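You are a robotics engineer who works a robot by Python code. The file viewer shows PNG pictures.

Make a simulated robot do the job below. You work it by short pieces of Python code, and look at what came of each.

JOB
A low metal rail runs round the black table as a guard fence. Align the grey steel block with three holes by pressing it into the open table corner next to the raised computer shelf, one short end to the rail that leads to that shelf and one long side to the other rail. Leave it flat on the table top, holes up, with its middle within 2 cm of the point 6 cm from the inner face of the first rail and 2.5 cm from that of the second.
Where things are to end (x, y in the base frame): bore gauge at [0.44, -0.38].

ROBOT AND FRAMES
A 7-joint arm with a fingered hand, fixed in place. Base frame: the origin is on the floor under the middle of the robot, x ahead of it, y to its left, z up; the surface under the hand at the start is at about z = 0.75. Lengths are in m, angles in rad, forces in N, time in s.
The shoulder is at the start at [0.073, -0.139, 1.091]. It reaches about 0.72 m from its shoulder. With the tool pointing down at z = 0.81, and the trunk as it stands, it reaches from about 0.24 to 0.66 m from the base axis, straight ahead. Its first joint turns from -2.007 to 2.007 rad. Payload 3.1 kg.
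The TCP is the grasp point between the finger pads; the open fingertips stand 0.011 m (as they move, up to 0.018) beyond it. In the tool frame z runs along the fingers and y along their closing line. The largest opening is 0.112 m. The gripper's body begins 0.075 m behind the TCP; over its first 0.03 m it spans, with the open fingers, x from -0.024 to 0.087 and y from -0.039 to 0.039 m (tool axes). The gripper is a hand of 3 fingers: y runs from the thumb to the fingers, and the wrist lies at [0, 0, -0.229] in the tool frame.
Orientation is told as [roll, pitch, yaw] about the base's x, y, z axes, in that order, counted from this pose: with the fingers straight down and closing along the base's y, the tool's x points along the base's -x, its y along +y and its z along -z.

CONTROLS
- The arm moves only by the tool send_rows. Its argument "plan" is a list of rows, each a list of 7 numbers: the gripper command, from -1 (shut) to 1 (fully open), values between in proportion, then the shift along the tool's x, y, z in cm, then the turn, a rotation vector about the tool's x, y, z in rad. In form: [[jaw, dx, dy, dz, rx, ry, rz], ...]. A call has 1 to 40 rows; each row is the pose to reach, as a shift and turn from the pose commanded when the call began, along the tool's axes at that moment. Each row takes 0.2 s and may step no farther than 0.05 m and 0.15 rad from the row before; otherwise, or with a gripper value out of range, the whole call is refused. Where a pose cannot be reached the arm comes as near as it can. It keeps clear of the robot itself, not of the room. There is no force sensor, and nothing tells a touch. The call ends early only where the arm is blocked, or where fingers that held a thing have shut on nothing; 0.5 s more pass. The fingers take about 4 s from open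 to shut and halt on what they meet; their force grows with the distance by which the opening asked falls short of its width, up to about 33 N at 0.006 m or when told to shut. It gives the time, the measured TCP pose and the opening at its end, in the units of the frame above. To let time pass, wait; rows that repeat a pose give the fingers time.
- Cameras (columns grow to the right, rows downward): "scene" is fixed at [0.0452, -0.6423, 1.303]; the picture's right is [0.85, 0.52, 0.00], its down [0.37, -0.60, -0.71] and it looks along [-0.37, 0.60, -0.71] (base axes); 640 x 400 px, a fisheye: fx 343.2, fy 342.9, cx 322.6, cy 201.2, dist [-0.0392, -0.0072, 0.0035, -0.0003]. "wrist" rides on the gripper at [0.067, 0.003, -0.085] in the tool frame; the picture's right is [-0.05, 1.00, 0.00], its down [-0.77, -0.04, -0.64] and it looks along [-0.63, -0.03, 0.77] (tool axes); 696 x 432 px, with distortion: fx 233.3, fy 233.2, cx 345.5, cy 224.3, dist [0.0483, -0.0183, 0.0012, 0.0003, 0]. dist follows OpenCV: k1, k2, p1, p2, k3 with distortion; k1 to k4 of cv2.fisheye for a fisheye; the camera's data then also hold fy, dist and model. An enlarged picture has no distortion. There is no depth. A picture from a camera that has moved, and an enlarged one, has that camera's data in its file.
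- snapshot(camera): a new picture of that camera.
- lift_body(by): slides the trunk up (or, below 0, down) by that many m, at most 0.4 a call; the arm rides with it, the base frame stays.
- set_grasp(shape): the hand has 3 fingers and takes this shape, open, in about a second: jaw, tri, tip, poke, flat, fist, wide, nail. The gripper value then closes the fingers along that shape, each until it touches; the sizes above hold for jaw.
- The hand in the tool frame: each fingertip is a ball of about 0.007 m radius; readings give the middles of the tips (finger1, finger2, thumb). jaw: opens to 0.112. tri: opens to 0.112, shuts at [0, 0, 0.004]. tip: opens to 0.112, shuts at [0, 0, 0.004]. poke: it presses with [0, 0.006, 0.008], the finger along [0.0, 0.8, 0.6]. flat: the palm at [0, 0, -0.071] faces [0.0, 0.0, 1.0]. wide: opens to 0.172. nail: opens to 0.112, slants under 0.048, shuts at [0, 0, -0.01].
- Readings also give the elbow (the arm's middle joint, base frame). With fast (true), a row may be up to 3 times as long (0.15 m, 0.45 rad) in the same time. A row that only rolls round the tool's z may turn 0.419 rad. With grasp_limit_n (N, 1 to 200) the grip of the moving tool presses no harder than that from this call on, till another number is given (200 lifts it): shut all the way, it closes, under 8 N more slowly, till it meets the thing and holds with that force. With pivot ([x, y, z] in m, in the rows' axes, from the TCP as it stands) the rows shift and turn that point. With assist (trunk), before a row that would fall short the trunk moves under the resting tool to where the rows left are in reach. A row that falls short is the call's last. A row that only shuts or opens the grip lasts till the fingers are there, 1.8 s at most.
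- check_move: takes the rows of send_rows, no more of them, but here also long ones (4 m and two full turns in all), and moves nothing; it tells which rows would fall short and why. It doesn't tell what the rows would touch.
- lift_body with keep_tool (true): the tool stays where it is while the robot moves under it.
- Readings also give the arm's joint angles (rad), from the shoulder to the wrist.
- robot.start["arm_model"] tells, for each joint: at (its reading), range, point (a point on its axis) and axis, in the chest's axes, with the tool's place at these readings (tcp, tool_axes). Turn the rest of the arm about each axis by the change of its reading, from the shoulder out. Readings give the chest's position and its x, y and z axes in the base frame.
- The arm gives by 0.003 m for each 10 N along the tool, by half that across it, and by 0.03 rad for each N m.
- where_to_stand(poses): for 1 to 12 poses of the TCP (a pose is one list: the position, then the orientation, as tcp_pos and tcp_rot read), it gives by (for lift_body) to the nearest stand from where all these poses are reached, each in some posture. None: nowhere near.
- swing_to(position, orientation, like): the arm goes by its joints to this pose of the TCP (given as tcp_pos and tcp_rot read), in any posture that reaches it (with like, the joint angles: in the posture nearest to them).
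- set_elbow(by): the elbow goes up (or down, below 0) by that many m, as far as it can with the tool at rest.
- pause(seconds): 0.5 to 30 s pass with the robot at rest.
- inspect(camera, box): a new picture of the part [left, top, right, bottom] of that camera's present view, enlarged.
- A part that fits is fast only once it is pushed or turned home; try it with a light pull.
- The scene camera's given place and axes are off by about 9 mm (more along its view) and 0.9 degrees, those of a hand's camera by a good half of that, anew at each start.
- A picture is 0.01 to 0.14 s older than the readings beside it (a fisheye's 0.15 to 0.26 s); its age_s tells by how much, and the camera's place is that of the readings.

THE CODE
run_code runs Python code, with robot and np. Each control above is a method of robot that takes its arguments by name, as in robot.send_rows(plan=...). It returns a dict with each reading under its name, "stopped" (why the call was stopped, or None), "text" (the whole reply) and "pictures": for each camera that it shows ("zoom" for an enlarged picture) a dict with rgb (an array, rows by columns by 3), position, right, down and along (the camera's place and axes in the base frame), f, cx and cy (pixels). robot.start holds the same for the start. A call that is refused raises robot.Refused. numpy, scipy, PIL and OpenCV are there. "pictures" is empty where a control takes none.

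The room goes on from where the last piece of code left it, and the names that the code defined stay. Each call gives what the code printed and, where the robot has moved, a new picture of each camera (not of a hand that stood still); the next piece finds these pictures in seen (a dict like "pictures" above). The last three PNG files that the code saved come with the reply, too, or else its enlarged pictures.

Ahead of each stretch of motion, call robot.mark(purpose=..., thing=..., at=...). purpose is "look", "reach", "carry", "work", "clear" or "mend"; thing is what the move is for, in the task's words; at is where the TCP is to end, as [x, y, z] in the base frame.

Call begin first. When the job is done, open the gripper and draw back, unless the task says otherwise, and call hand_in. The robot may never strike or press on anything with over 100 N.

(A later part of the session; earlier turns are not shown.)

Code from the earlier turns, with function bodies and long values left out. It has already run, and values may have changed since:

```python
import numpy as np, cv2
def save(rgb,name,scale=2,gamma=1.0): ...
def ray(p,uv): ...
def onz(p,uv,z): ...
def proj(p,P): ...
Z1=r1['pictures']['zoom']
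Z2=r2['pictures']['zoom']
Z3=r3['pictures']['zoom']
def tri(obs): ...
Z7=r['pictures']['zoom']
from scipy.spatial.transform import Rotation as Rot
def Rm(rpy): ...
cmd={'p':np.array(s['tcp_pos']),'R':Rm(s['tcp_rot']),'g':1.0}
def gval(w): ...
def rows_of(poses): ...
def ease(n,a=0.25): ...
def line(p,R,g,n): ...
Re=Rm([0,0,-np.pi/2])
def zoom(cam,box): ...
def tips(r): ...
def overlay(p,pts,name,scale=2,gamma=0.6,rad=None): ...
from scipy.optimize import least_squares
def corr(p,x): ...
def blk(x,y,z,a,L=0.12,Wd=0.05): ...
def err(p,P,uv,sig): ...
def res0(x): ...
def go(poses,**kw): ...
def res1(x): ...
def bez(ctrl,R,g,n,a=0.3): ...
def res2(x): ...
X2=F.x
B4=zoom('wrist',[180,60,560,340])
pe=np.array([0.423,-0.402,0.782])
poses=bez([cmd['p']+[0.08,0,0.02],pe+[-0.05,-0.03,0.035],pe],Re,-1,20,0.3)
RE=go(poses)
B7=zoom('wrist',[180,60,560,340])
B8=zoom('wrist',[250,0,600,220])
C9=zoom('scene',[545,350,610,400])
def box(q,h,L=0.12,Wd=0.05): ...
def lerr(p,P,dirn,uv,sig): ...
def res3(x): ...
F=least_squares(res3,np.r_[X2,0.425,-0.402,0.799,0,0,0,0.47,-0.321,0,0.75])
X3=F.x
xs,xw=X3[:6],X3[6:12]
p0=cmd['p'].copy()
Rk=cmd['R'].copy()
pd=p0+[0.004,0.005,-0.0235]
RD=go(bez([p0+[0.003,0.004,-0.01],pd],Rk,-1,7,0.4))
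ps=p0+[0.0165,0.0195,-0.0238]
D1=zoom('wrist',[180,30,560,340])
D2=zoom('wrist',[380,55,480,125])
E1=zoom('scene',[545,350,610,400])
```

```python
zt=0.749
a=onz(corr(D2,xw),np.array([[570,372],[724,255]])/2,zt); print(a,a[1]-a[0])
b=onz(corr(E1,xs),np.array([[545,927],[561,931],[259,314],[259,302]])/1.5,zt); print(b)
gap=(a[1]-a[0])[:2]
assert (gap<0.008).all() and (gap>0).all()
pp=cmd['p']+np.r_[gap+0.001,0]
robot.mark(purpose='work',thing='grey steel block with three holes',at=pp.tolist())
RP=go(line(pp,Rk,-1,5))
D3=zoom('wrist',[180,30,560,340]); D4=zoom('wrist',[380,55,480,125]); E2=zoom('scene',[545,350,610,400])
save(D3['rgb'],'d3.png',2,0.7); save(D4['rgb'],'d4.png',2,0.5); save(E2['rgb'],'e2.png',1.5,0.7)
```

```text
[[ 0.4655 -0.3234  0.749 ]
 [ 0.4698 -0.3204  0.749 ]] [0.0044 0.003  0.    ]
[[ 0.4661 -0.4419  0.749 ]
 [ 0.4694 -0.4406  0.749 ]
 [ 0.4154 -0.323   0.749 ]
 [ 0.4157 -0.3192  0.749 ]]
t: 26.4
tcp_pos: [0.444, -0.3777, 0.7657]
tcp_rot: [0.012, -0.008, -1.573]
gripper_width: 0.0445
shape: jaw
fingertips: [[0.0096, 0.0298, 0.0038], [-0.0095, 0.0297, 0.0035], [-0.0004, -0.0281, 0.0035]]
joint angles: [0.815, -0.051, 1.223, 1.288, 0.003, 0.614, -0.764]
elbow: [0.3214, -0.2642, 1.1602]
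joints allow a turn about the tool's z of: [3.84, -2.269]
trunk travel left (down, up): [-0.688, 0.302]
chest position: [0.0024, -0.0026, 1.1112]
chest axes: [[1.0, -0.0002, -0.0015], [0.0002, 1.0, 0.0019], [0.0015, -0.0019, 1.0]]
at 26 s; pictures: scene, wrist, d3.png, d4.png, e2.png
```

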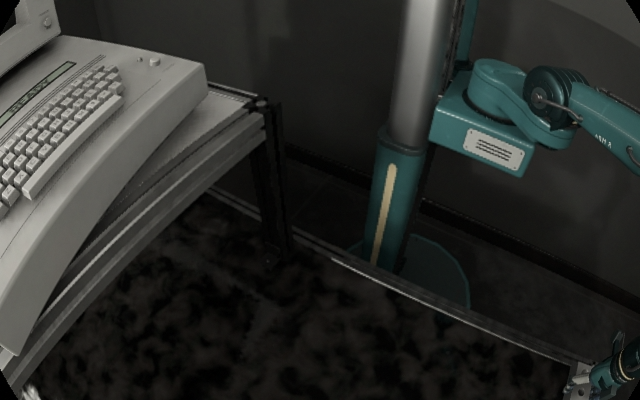

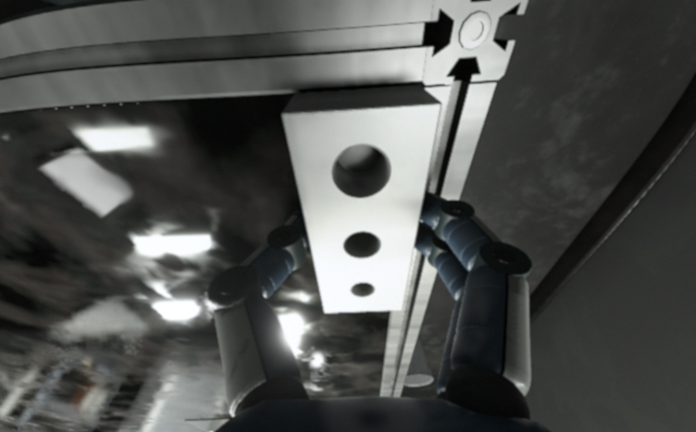

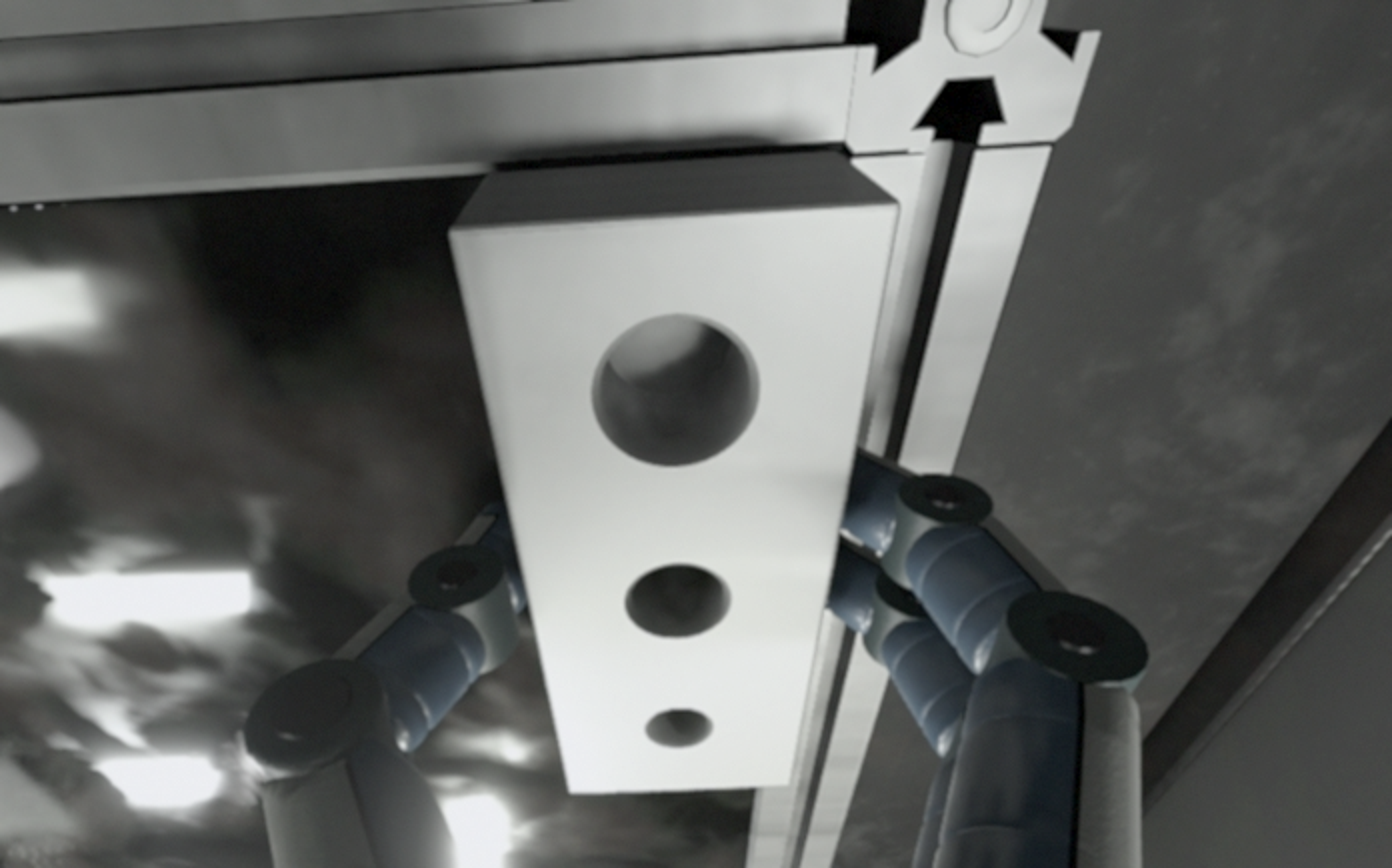

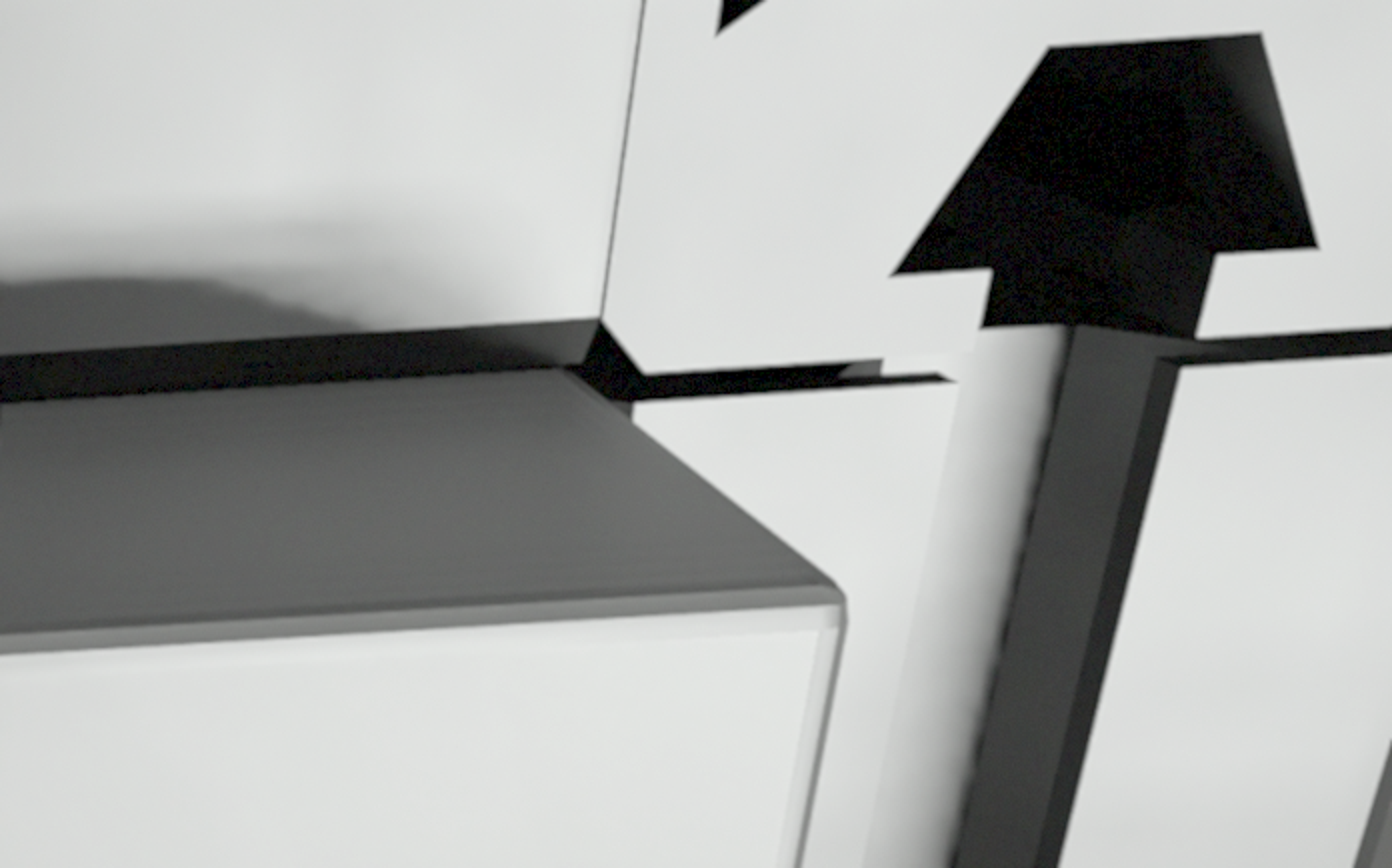

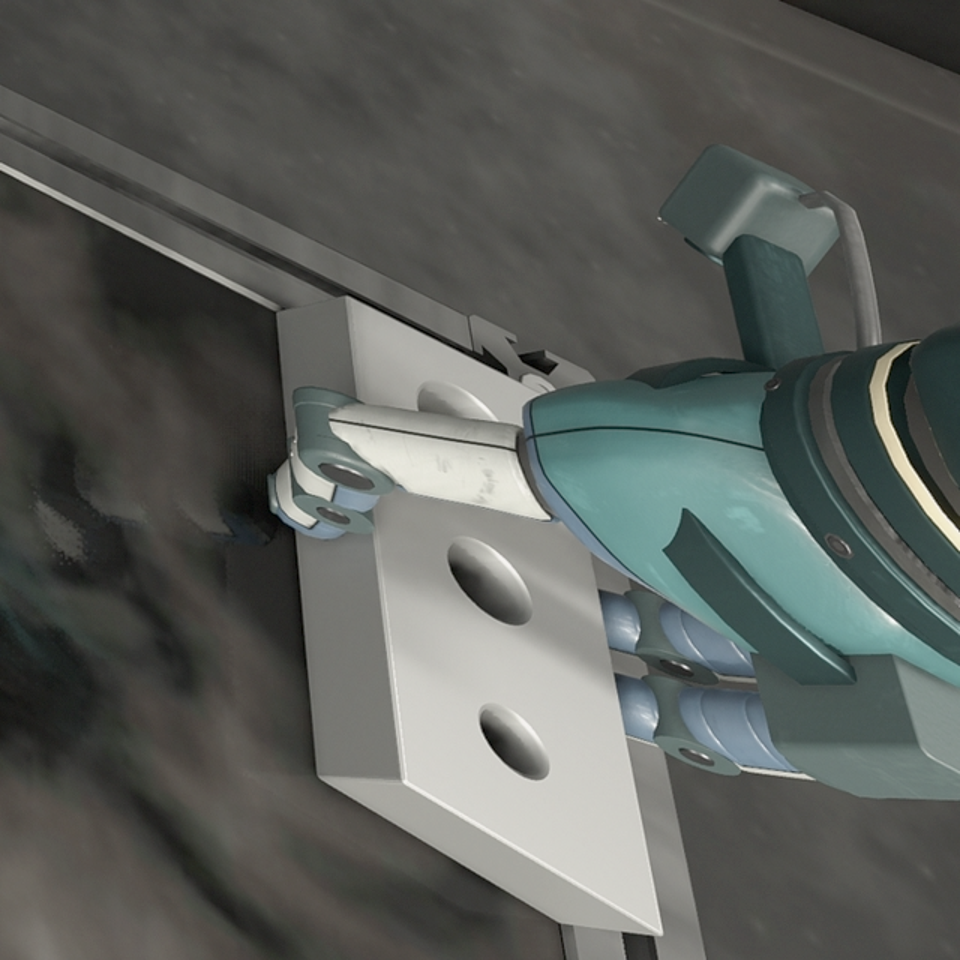

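```python
pp=cmd['p']+[0,0.0013,0]
robot.mark(purpose='work',thing='grey steel block with three holes',at=pp.tolist())
RP2=go(line(pp,Rk,-1,2))
D5=zoom('wrist',[180,30,560,340]); D6=zoom('wrist',[380,55,480,125]); E3=zoom('scene',[545,350,610,400])
save(D5['rgb'],'d5.png',2,0.7); save(D6['rgb'],'d6.png',2,0.5); save(E3['rgb'],'e3.png',1.5,0.7)
```

```text
t: 26.9
tcp_pos: [0.444, -0.3776, 0.7657]
tcp_rot: [0.012, -0.008, -1.573]
gripper_width: 0.0443
shape: jaw
fingertips: [[0.0096, 0.0298, 0.0038], [-0.0095, 0.0297, 0.0035], [-0.0004, -0.0281, 0.0035]]
joint angles: [0.815, -0.051, 1.222, 1.292, 0.002, 0.611, -0.763]
elbow: [0.3214, -0.2642, 1.1602]
joints allow a turn about the tool's z of: [3.84, -2.269]
trunk travel left (down, up): [-0.688, 0.302]
chest position: [0.0023, -0.003, 1.1112]
chest axes: [[1.0, -0.0002, -0.0015], [0.0002, 1.0, 0.0022], [0.0015, -0.0022, 1.0]]
at 27 s; pictures: scene, wrist, d5.png, d6.png, e3.png
```

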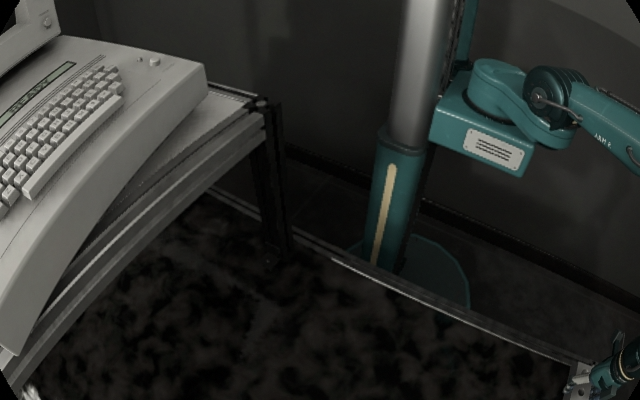

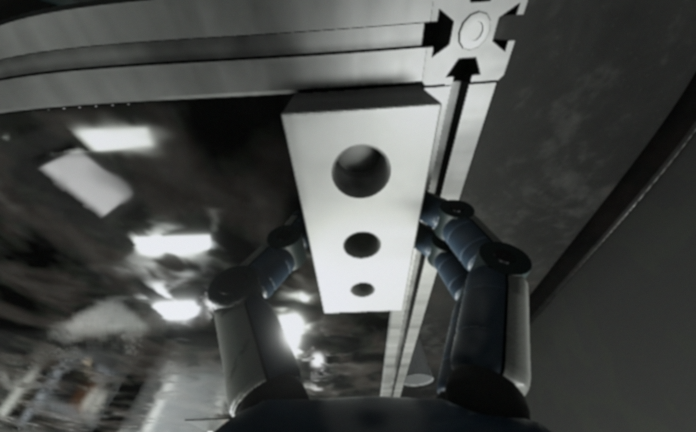

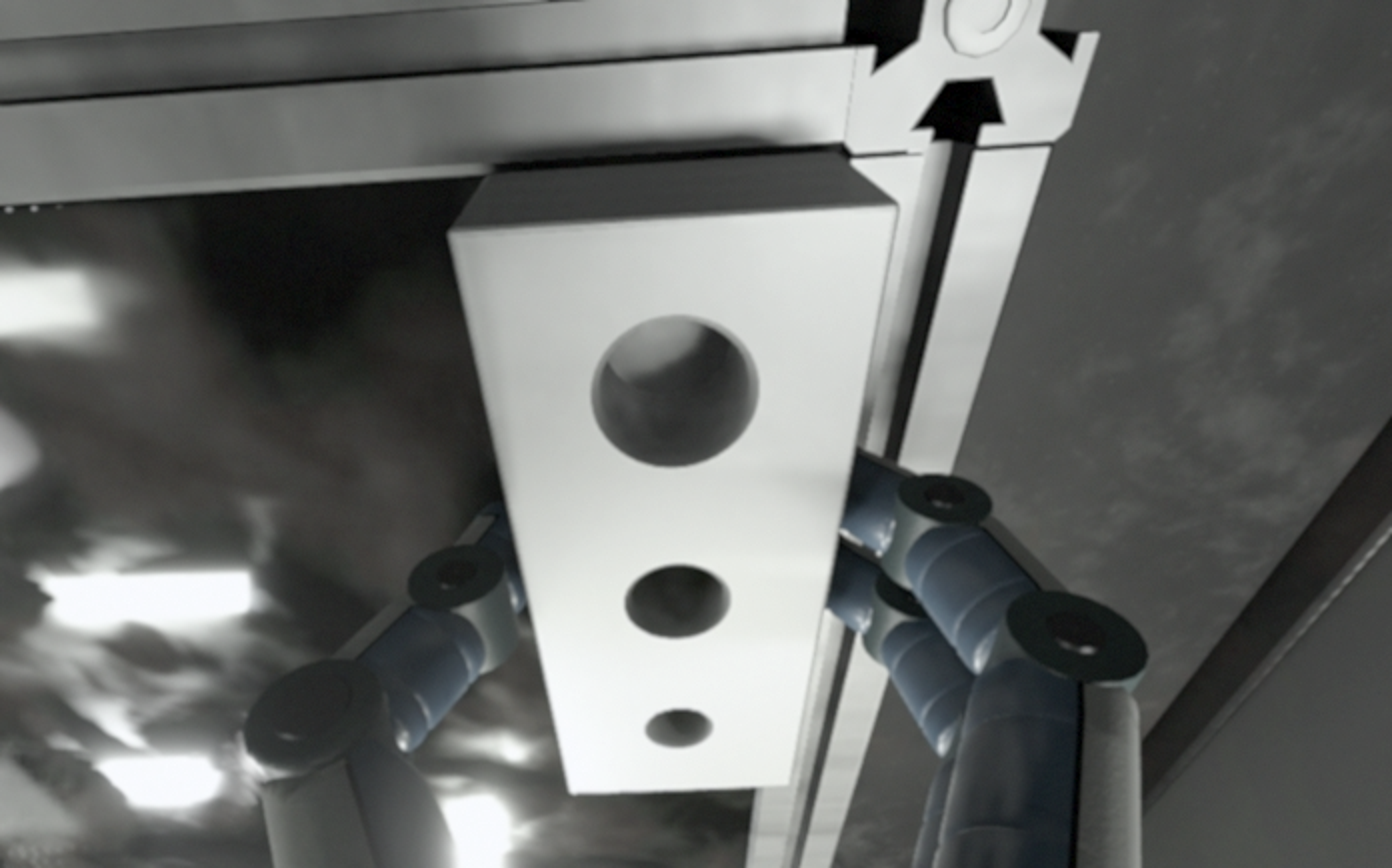

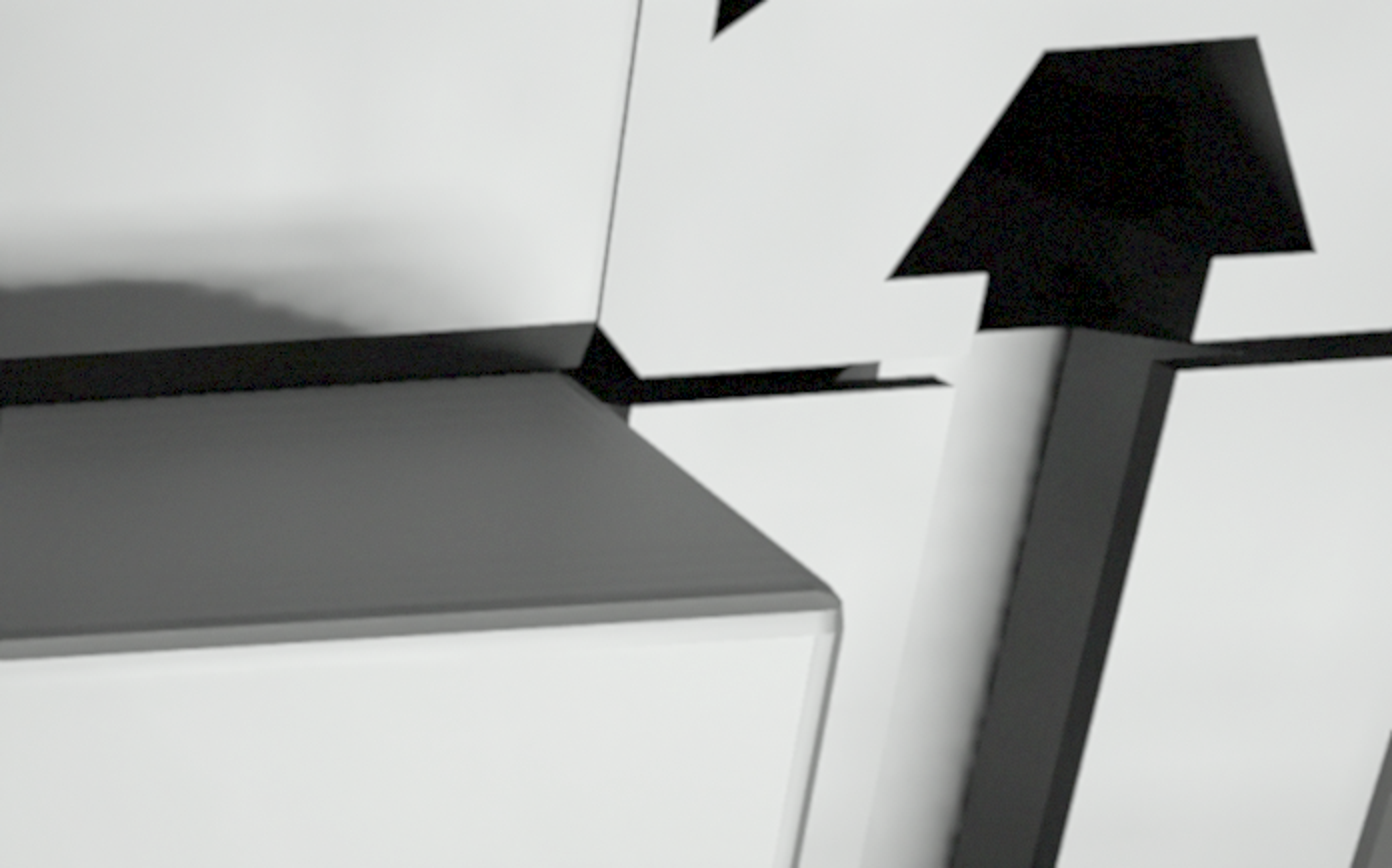

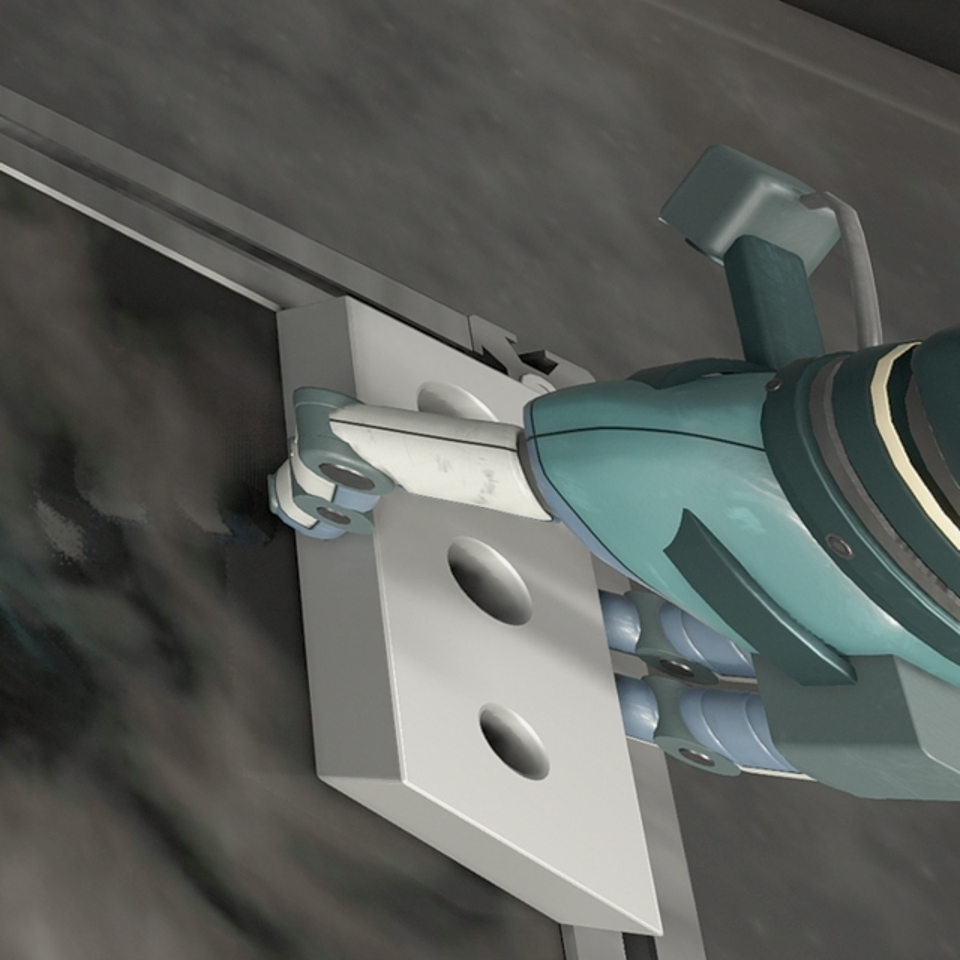

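```python
pu=cmd['p']+[-0.02,0,0.15]
robot.mark(purpose='clear',thing='grey steel block with three holes',at=pu.tolist())
RO=go([(gval(0.076),cmd['p'],Rk)])
assert RO['gripper_width']>0.064
RU=go(bez([cmd['p']+[0,0,0.09],pu],Rk,1.0,10,0.35))
D7=zoom('wrist',[320,40,480,190]); E4=zoom('scene',[545,350,610,400])
save(D7['rgb'],'d7.png',2,0.7); save(E4['rgb'],'e4.png',1.5,0.7)
```

```text
t: 28.4
tcp_pos: [0.4448, -0.377, 0.7643]
tcp_rot: [0.012, -0.008, -1.573]
gripper_width: 0.0751
shape: jaw
fingertips: [[0.0101, 0.0453, 0.0039], [-0.0099, 0.0455, 0.0038], [-0.0003, -0.0442, 0.003]]
joint angles: [0.813, -0.051, 1.23, 1.283, 0.002, 0.611, -0.763]
elbow: [0.3242, -0.2637, 1.1585]
joints allow a turn about the tool's z of: [3.84, -2.269]
trunk travel left (down, up): [-0.688, 0.302]
chest position: [0.0019, -0.0022, 1.1111]
chest axes: [[1.0, 0.0, -0.0013], [0.0, 1.0, 0.0012], [0.0013, -0.0012, 1.0]]
t: 30.8
tcp_pos: [0.4254, -0.3772, 0.9134]
tcp_rot: [0.012, -0.008, -1.573]
gripper_width: 0.111
shape: jaw
fingertips: [[0.0095, 0.0631, 0.0032], [-0.0101, 0.0636, 0.0044], [-0.0005, -0.064, 0.0032]]
joint angles: [0.831, -0.038, 0.74, 1.524, 0.002, 0.862, -0.792]
elbow: [0.2808, -0.2337, 1.2645]
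joints allow a turn about the tool's z of: [4.014, -2.269]
trunk travel left (down, up): [-0.688, 0.302]
chest position: [0.0016, -0.0022, 1.1111]
chest axes: [[1.0, 0.0, -0.0011], [0.0, 1.0, 0.0012], [0.0011, -0.0012, 1.0]]
at 31 s; pictures: scene, wrist, d7.png, e4.png
```

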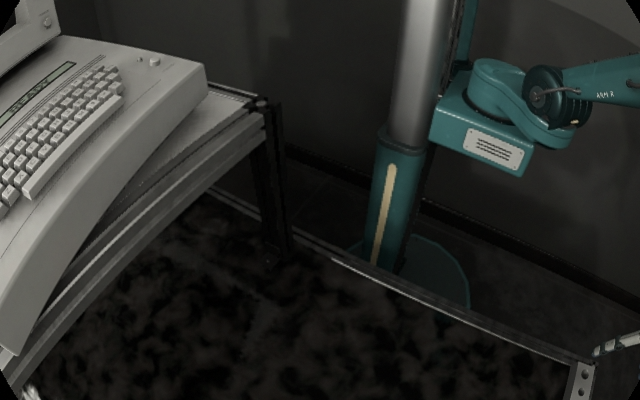

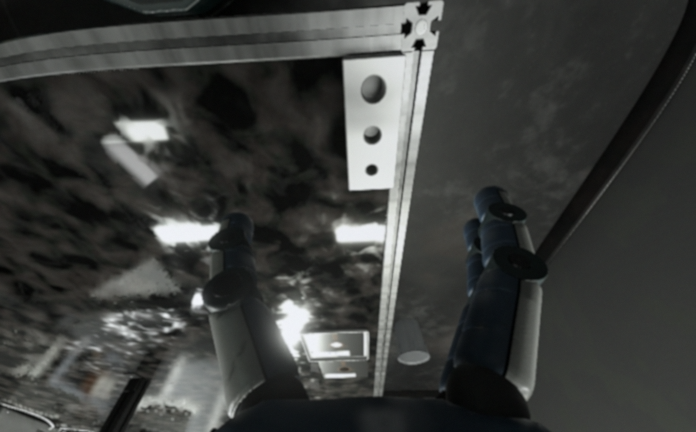

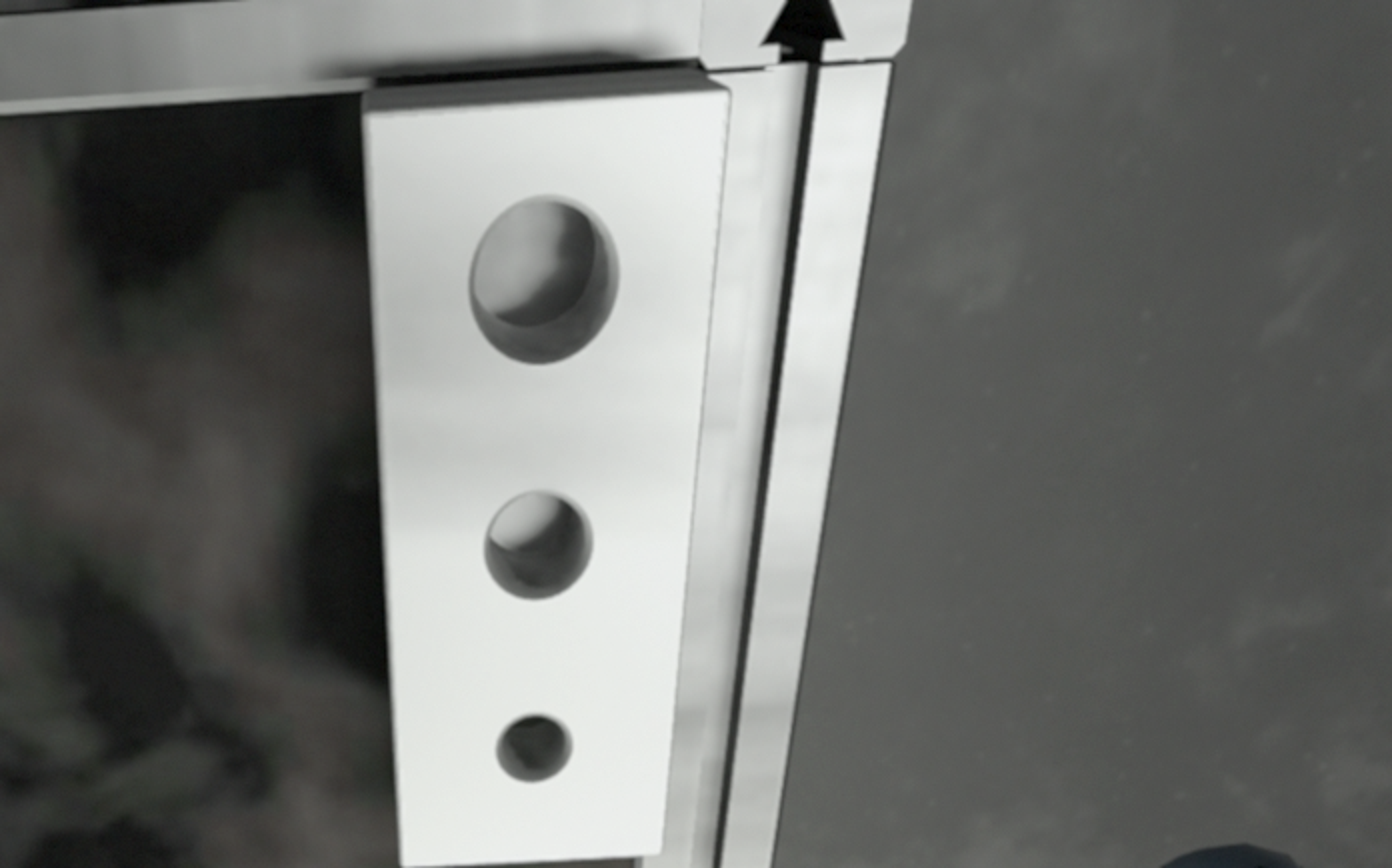

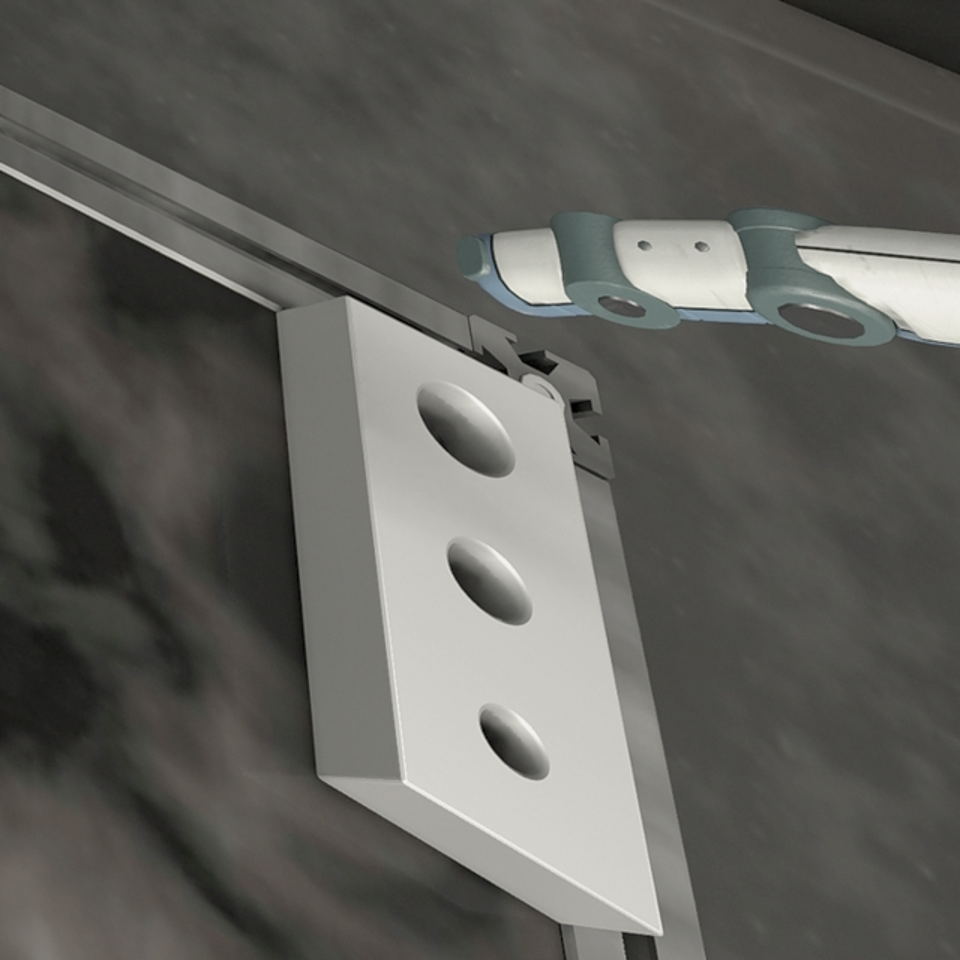

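```python
for p,x,uv in ((D7,xw,np.array([[401,867],[364,112],[731,89],[662,854]])/2),(E4,xs,np.array([[404,780],[345,295],[562,406],[661,936]])/1.5)):
    P=onz(corr(p,x),uv,0.7765); c=P.mean(0)
    print(c,'to rails',X3[29]-c[1],X3[28]-c[0],'angle',np.degrees(np.arctan2(*(P[1]-P[0]+P[2]-P[3])[[1,0]])))
G=zoom('wrist',[270,290,460,410]); save(G['rgb'][::-1,::-1],'g.png',1.5,0.7)
```

```text
[ 0.4442 -0.3795  0.7765] to rails 0.06041444515039329 0.026121793217655398 angle 90.13765316284925
[ 0.4446 -0.3795  0.7765] to rails 0.0603455264298719 0.025673924230709577 angle 90.08917394718249
at 31 s; pictures: g.png
```

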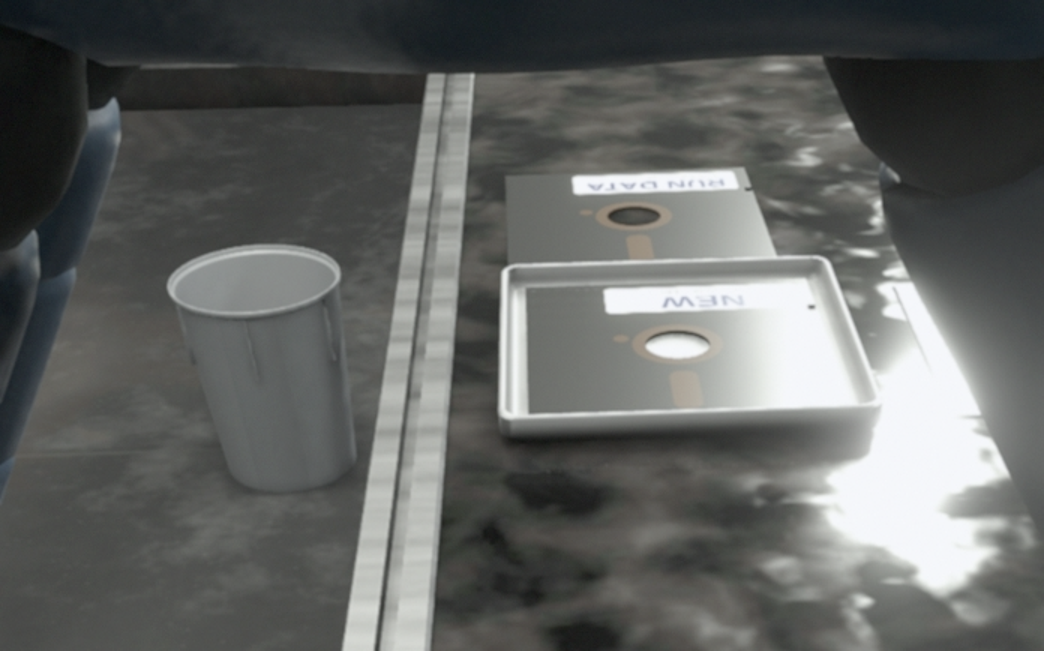

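Request:
hand_in()

```text
Handed in.
```

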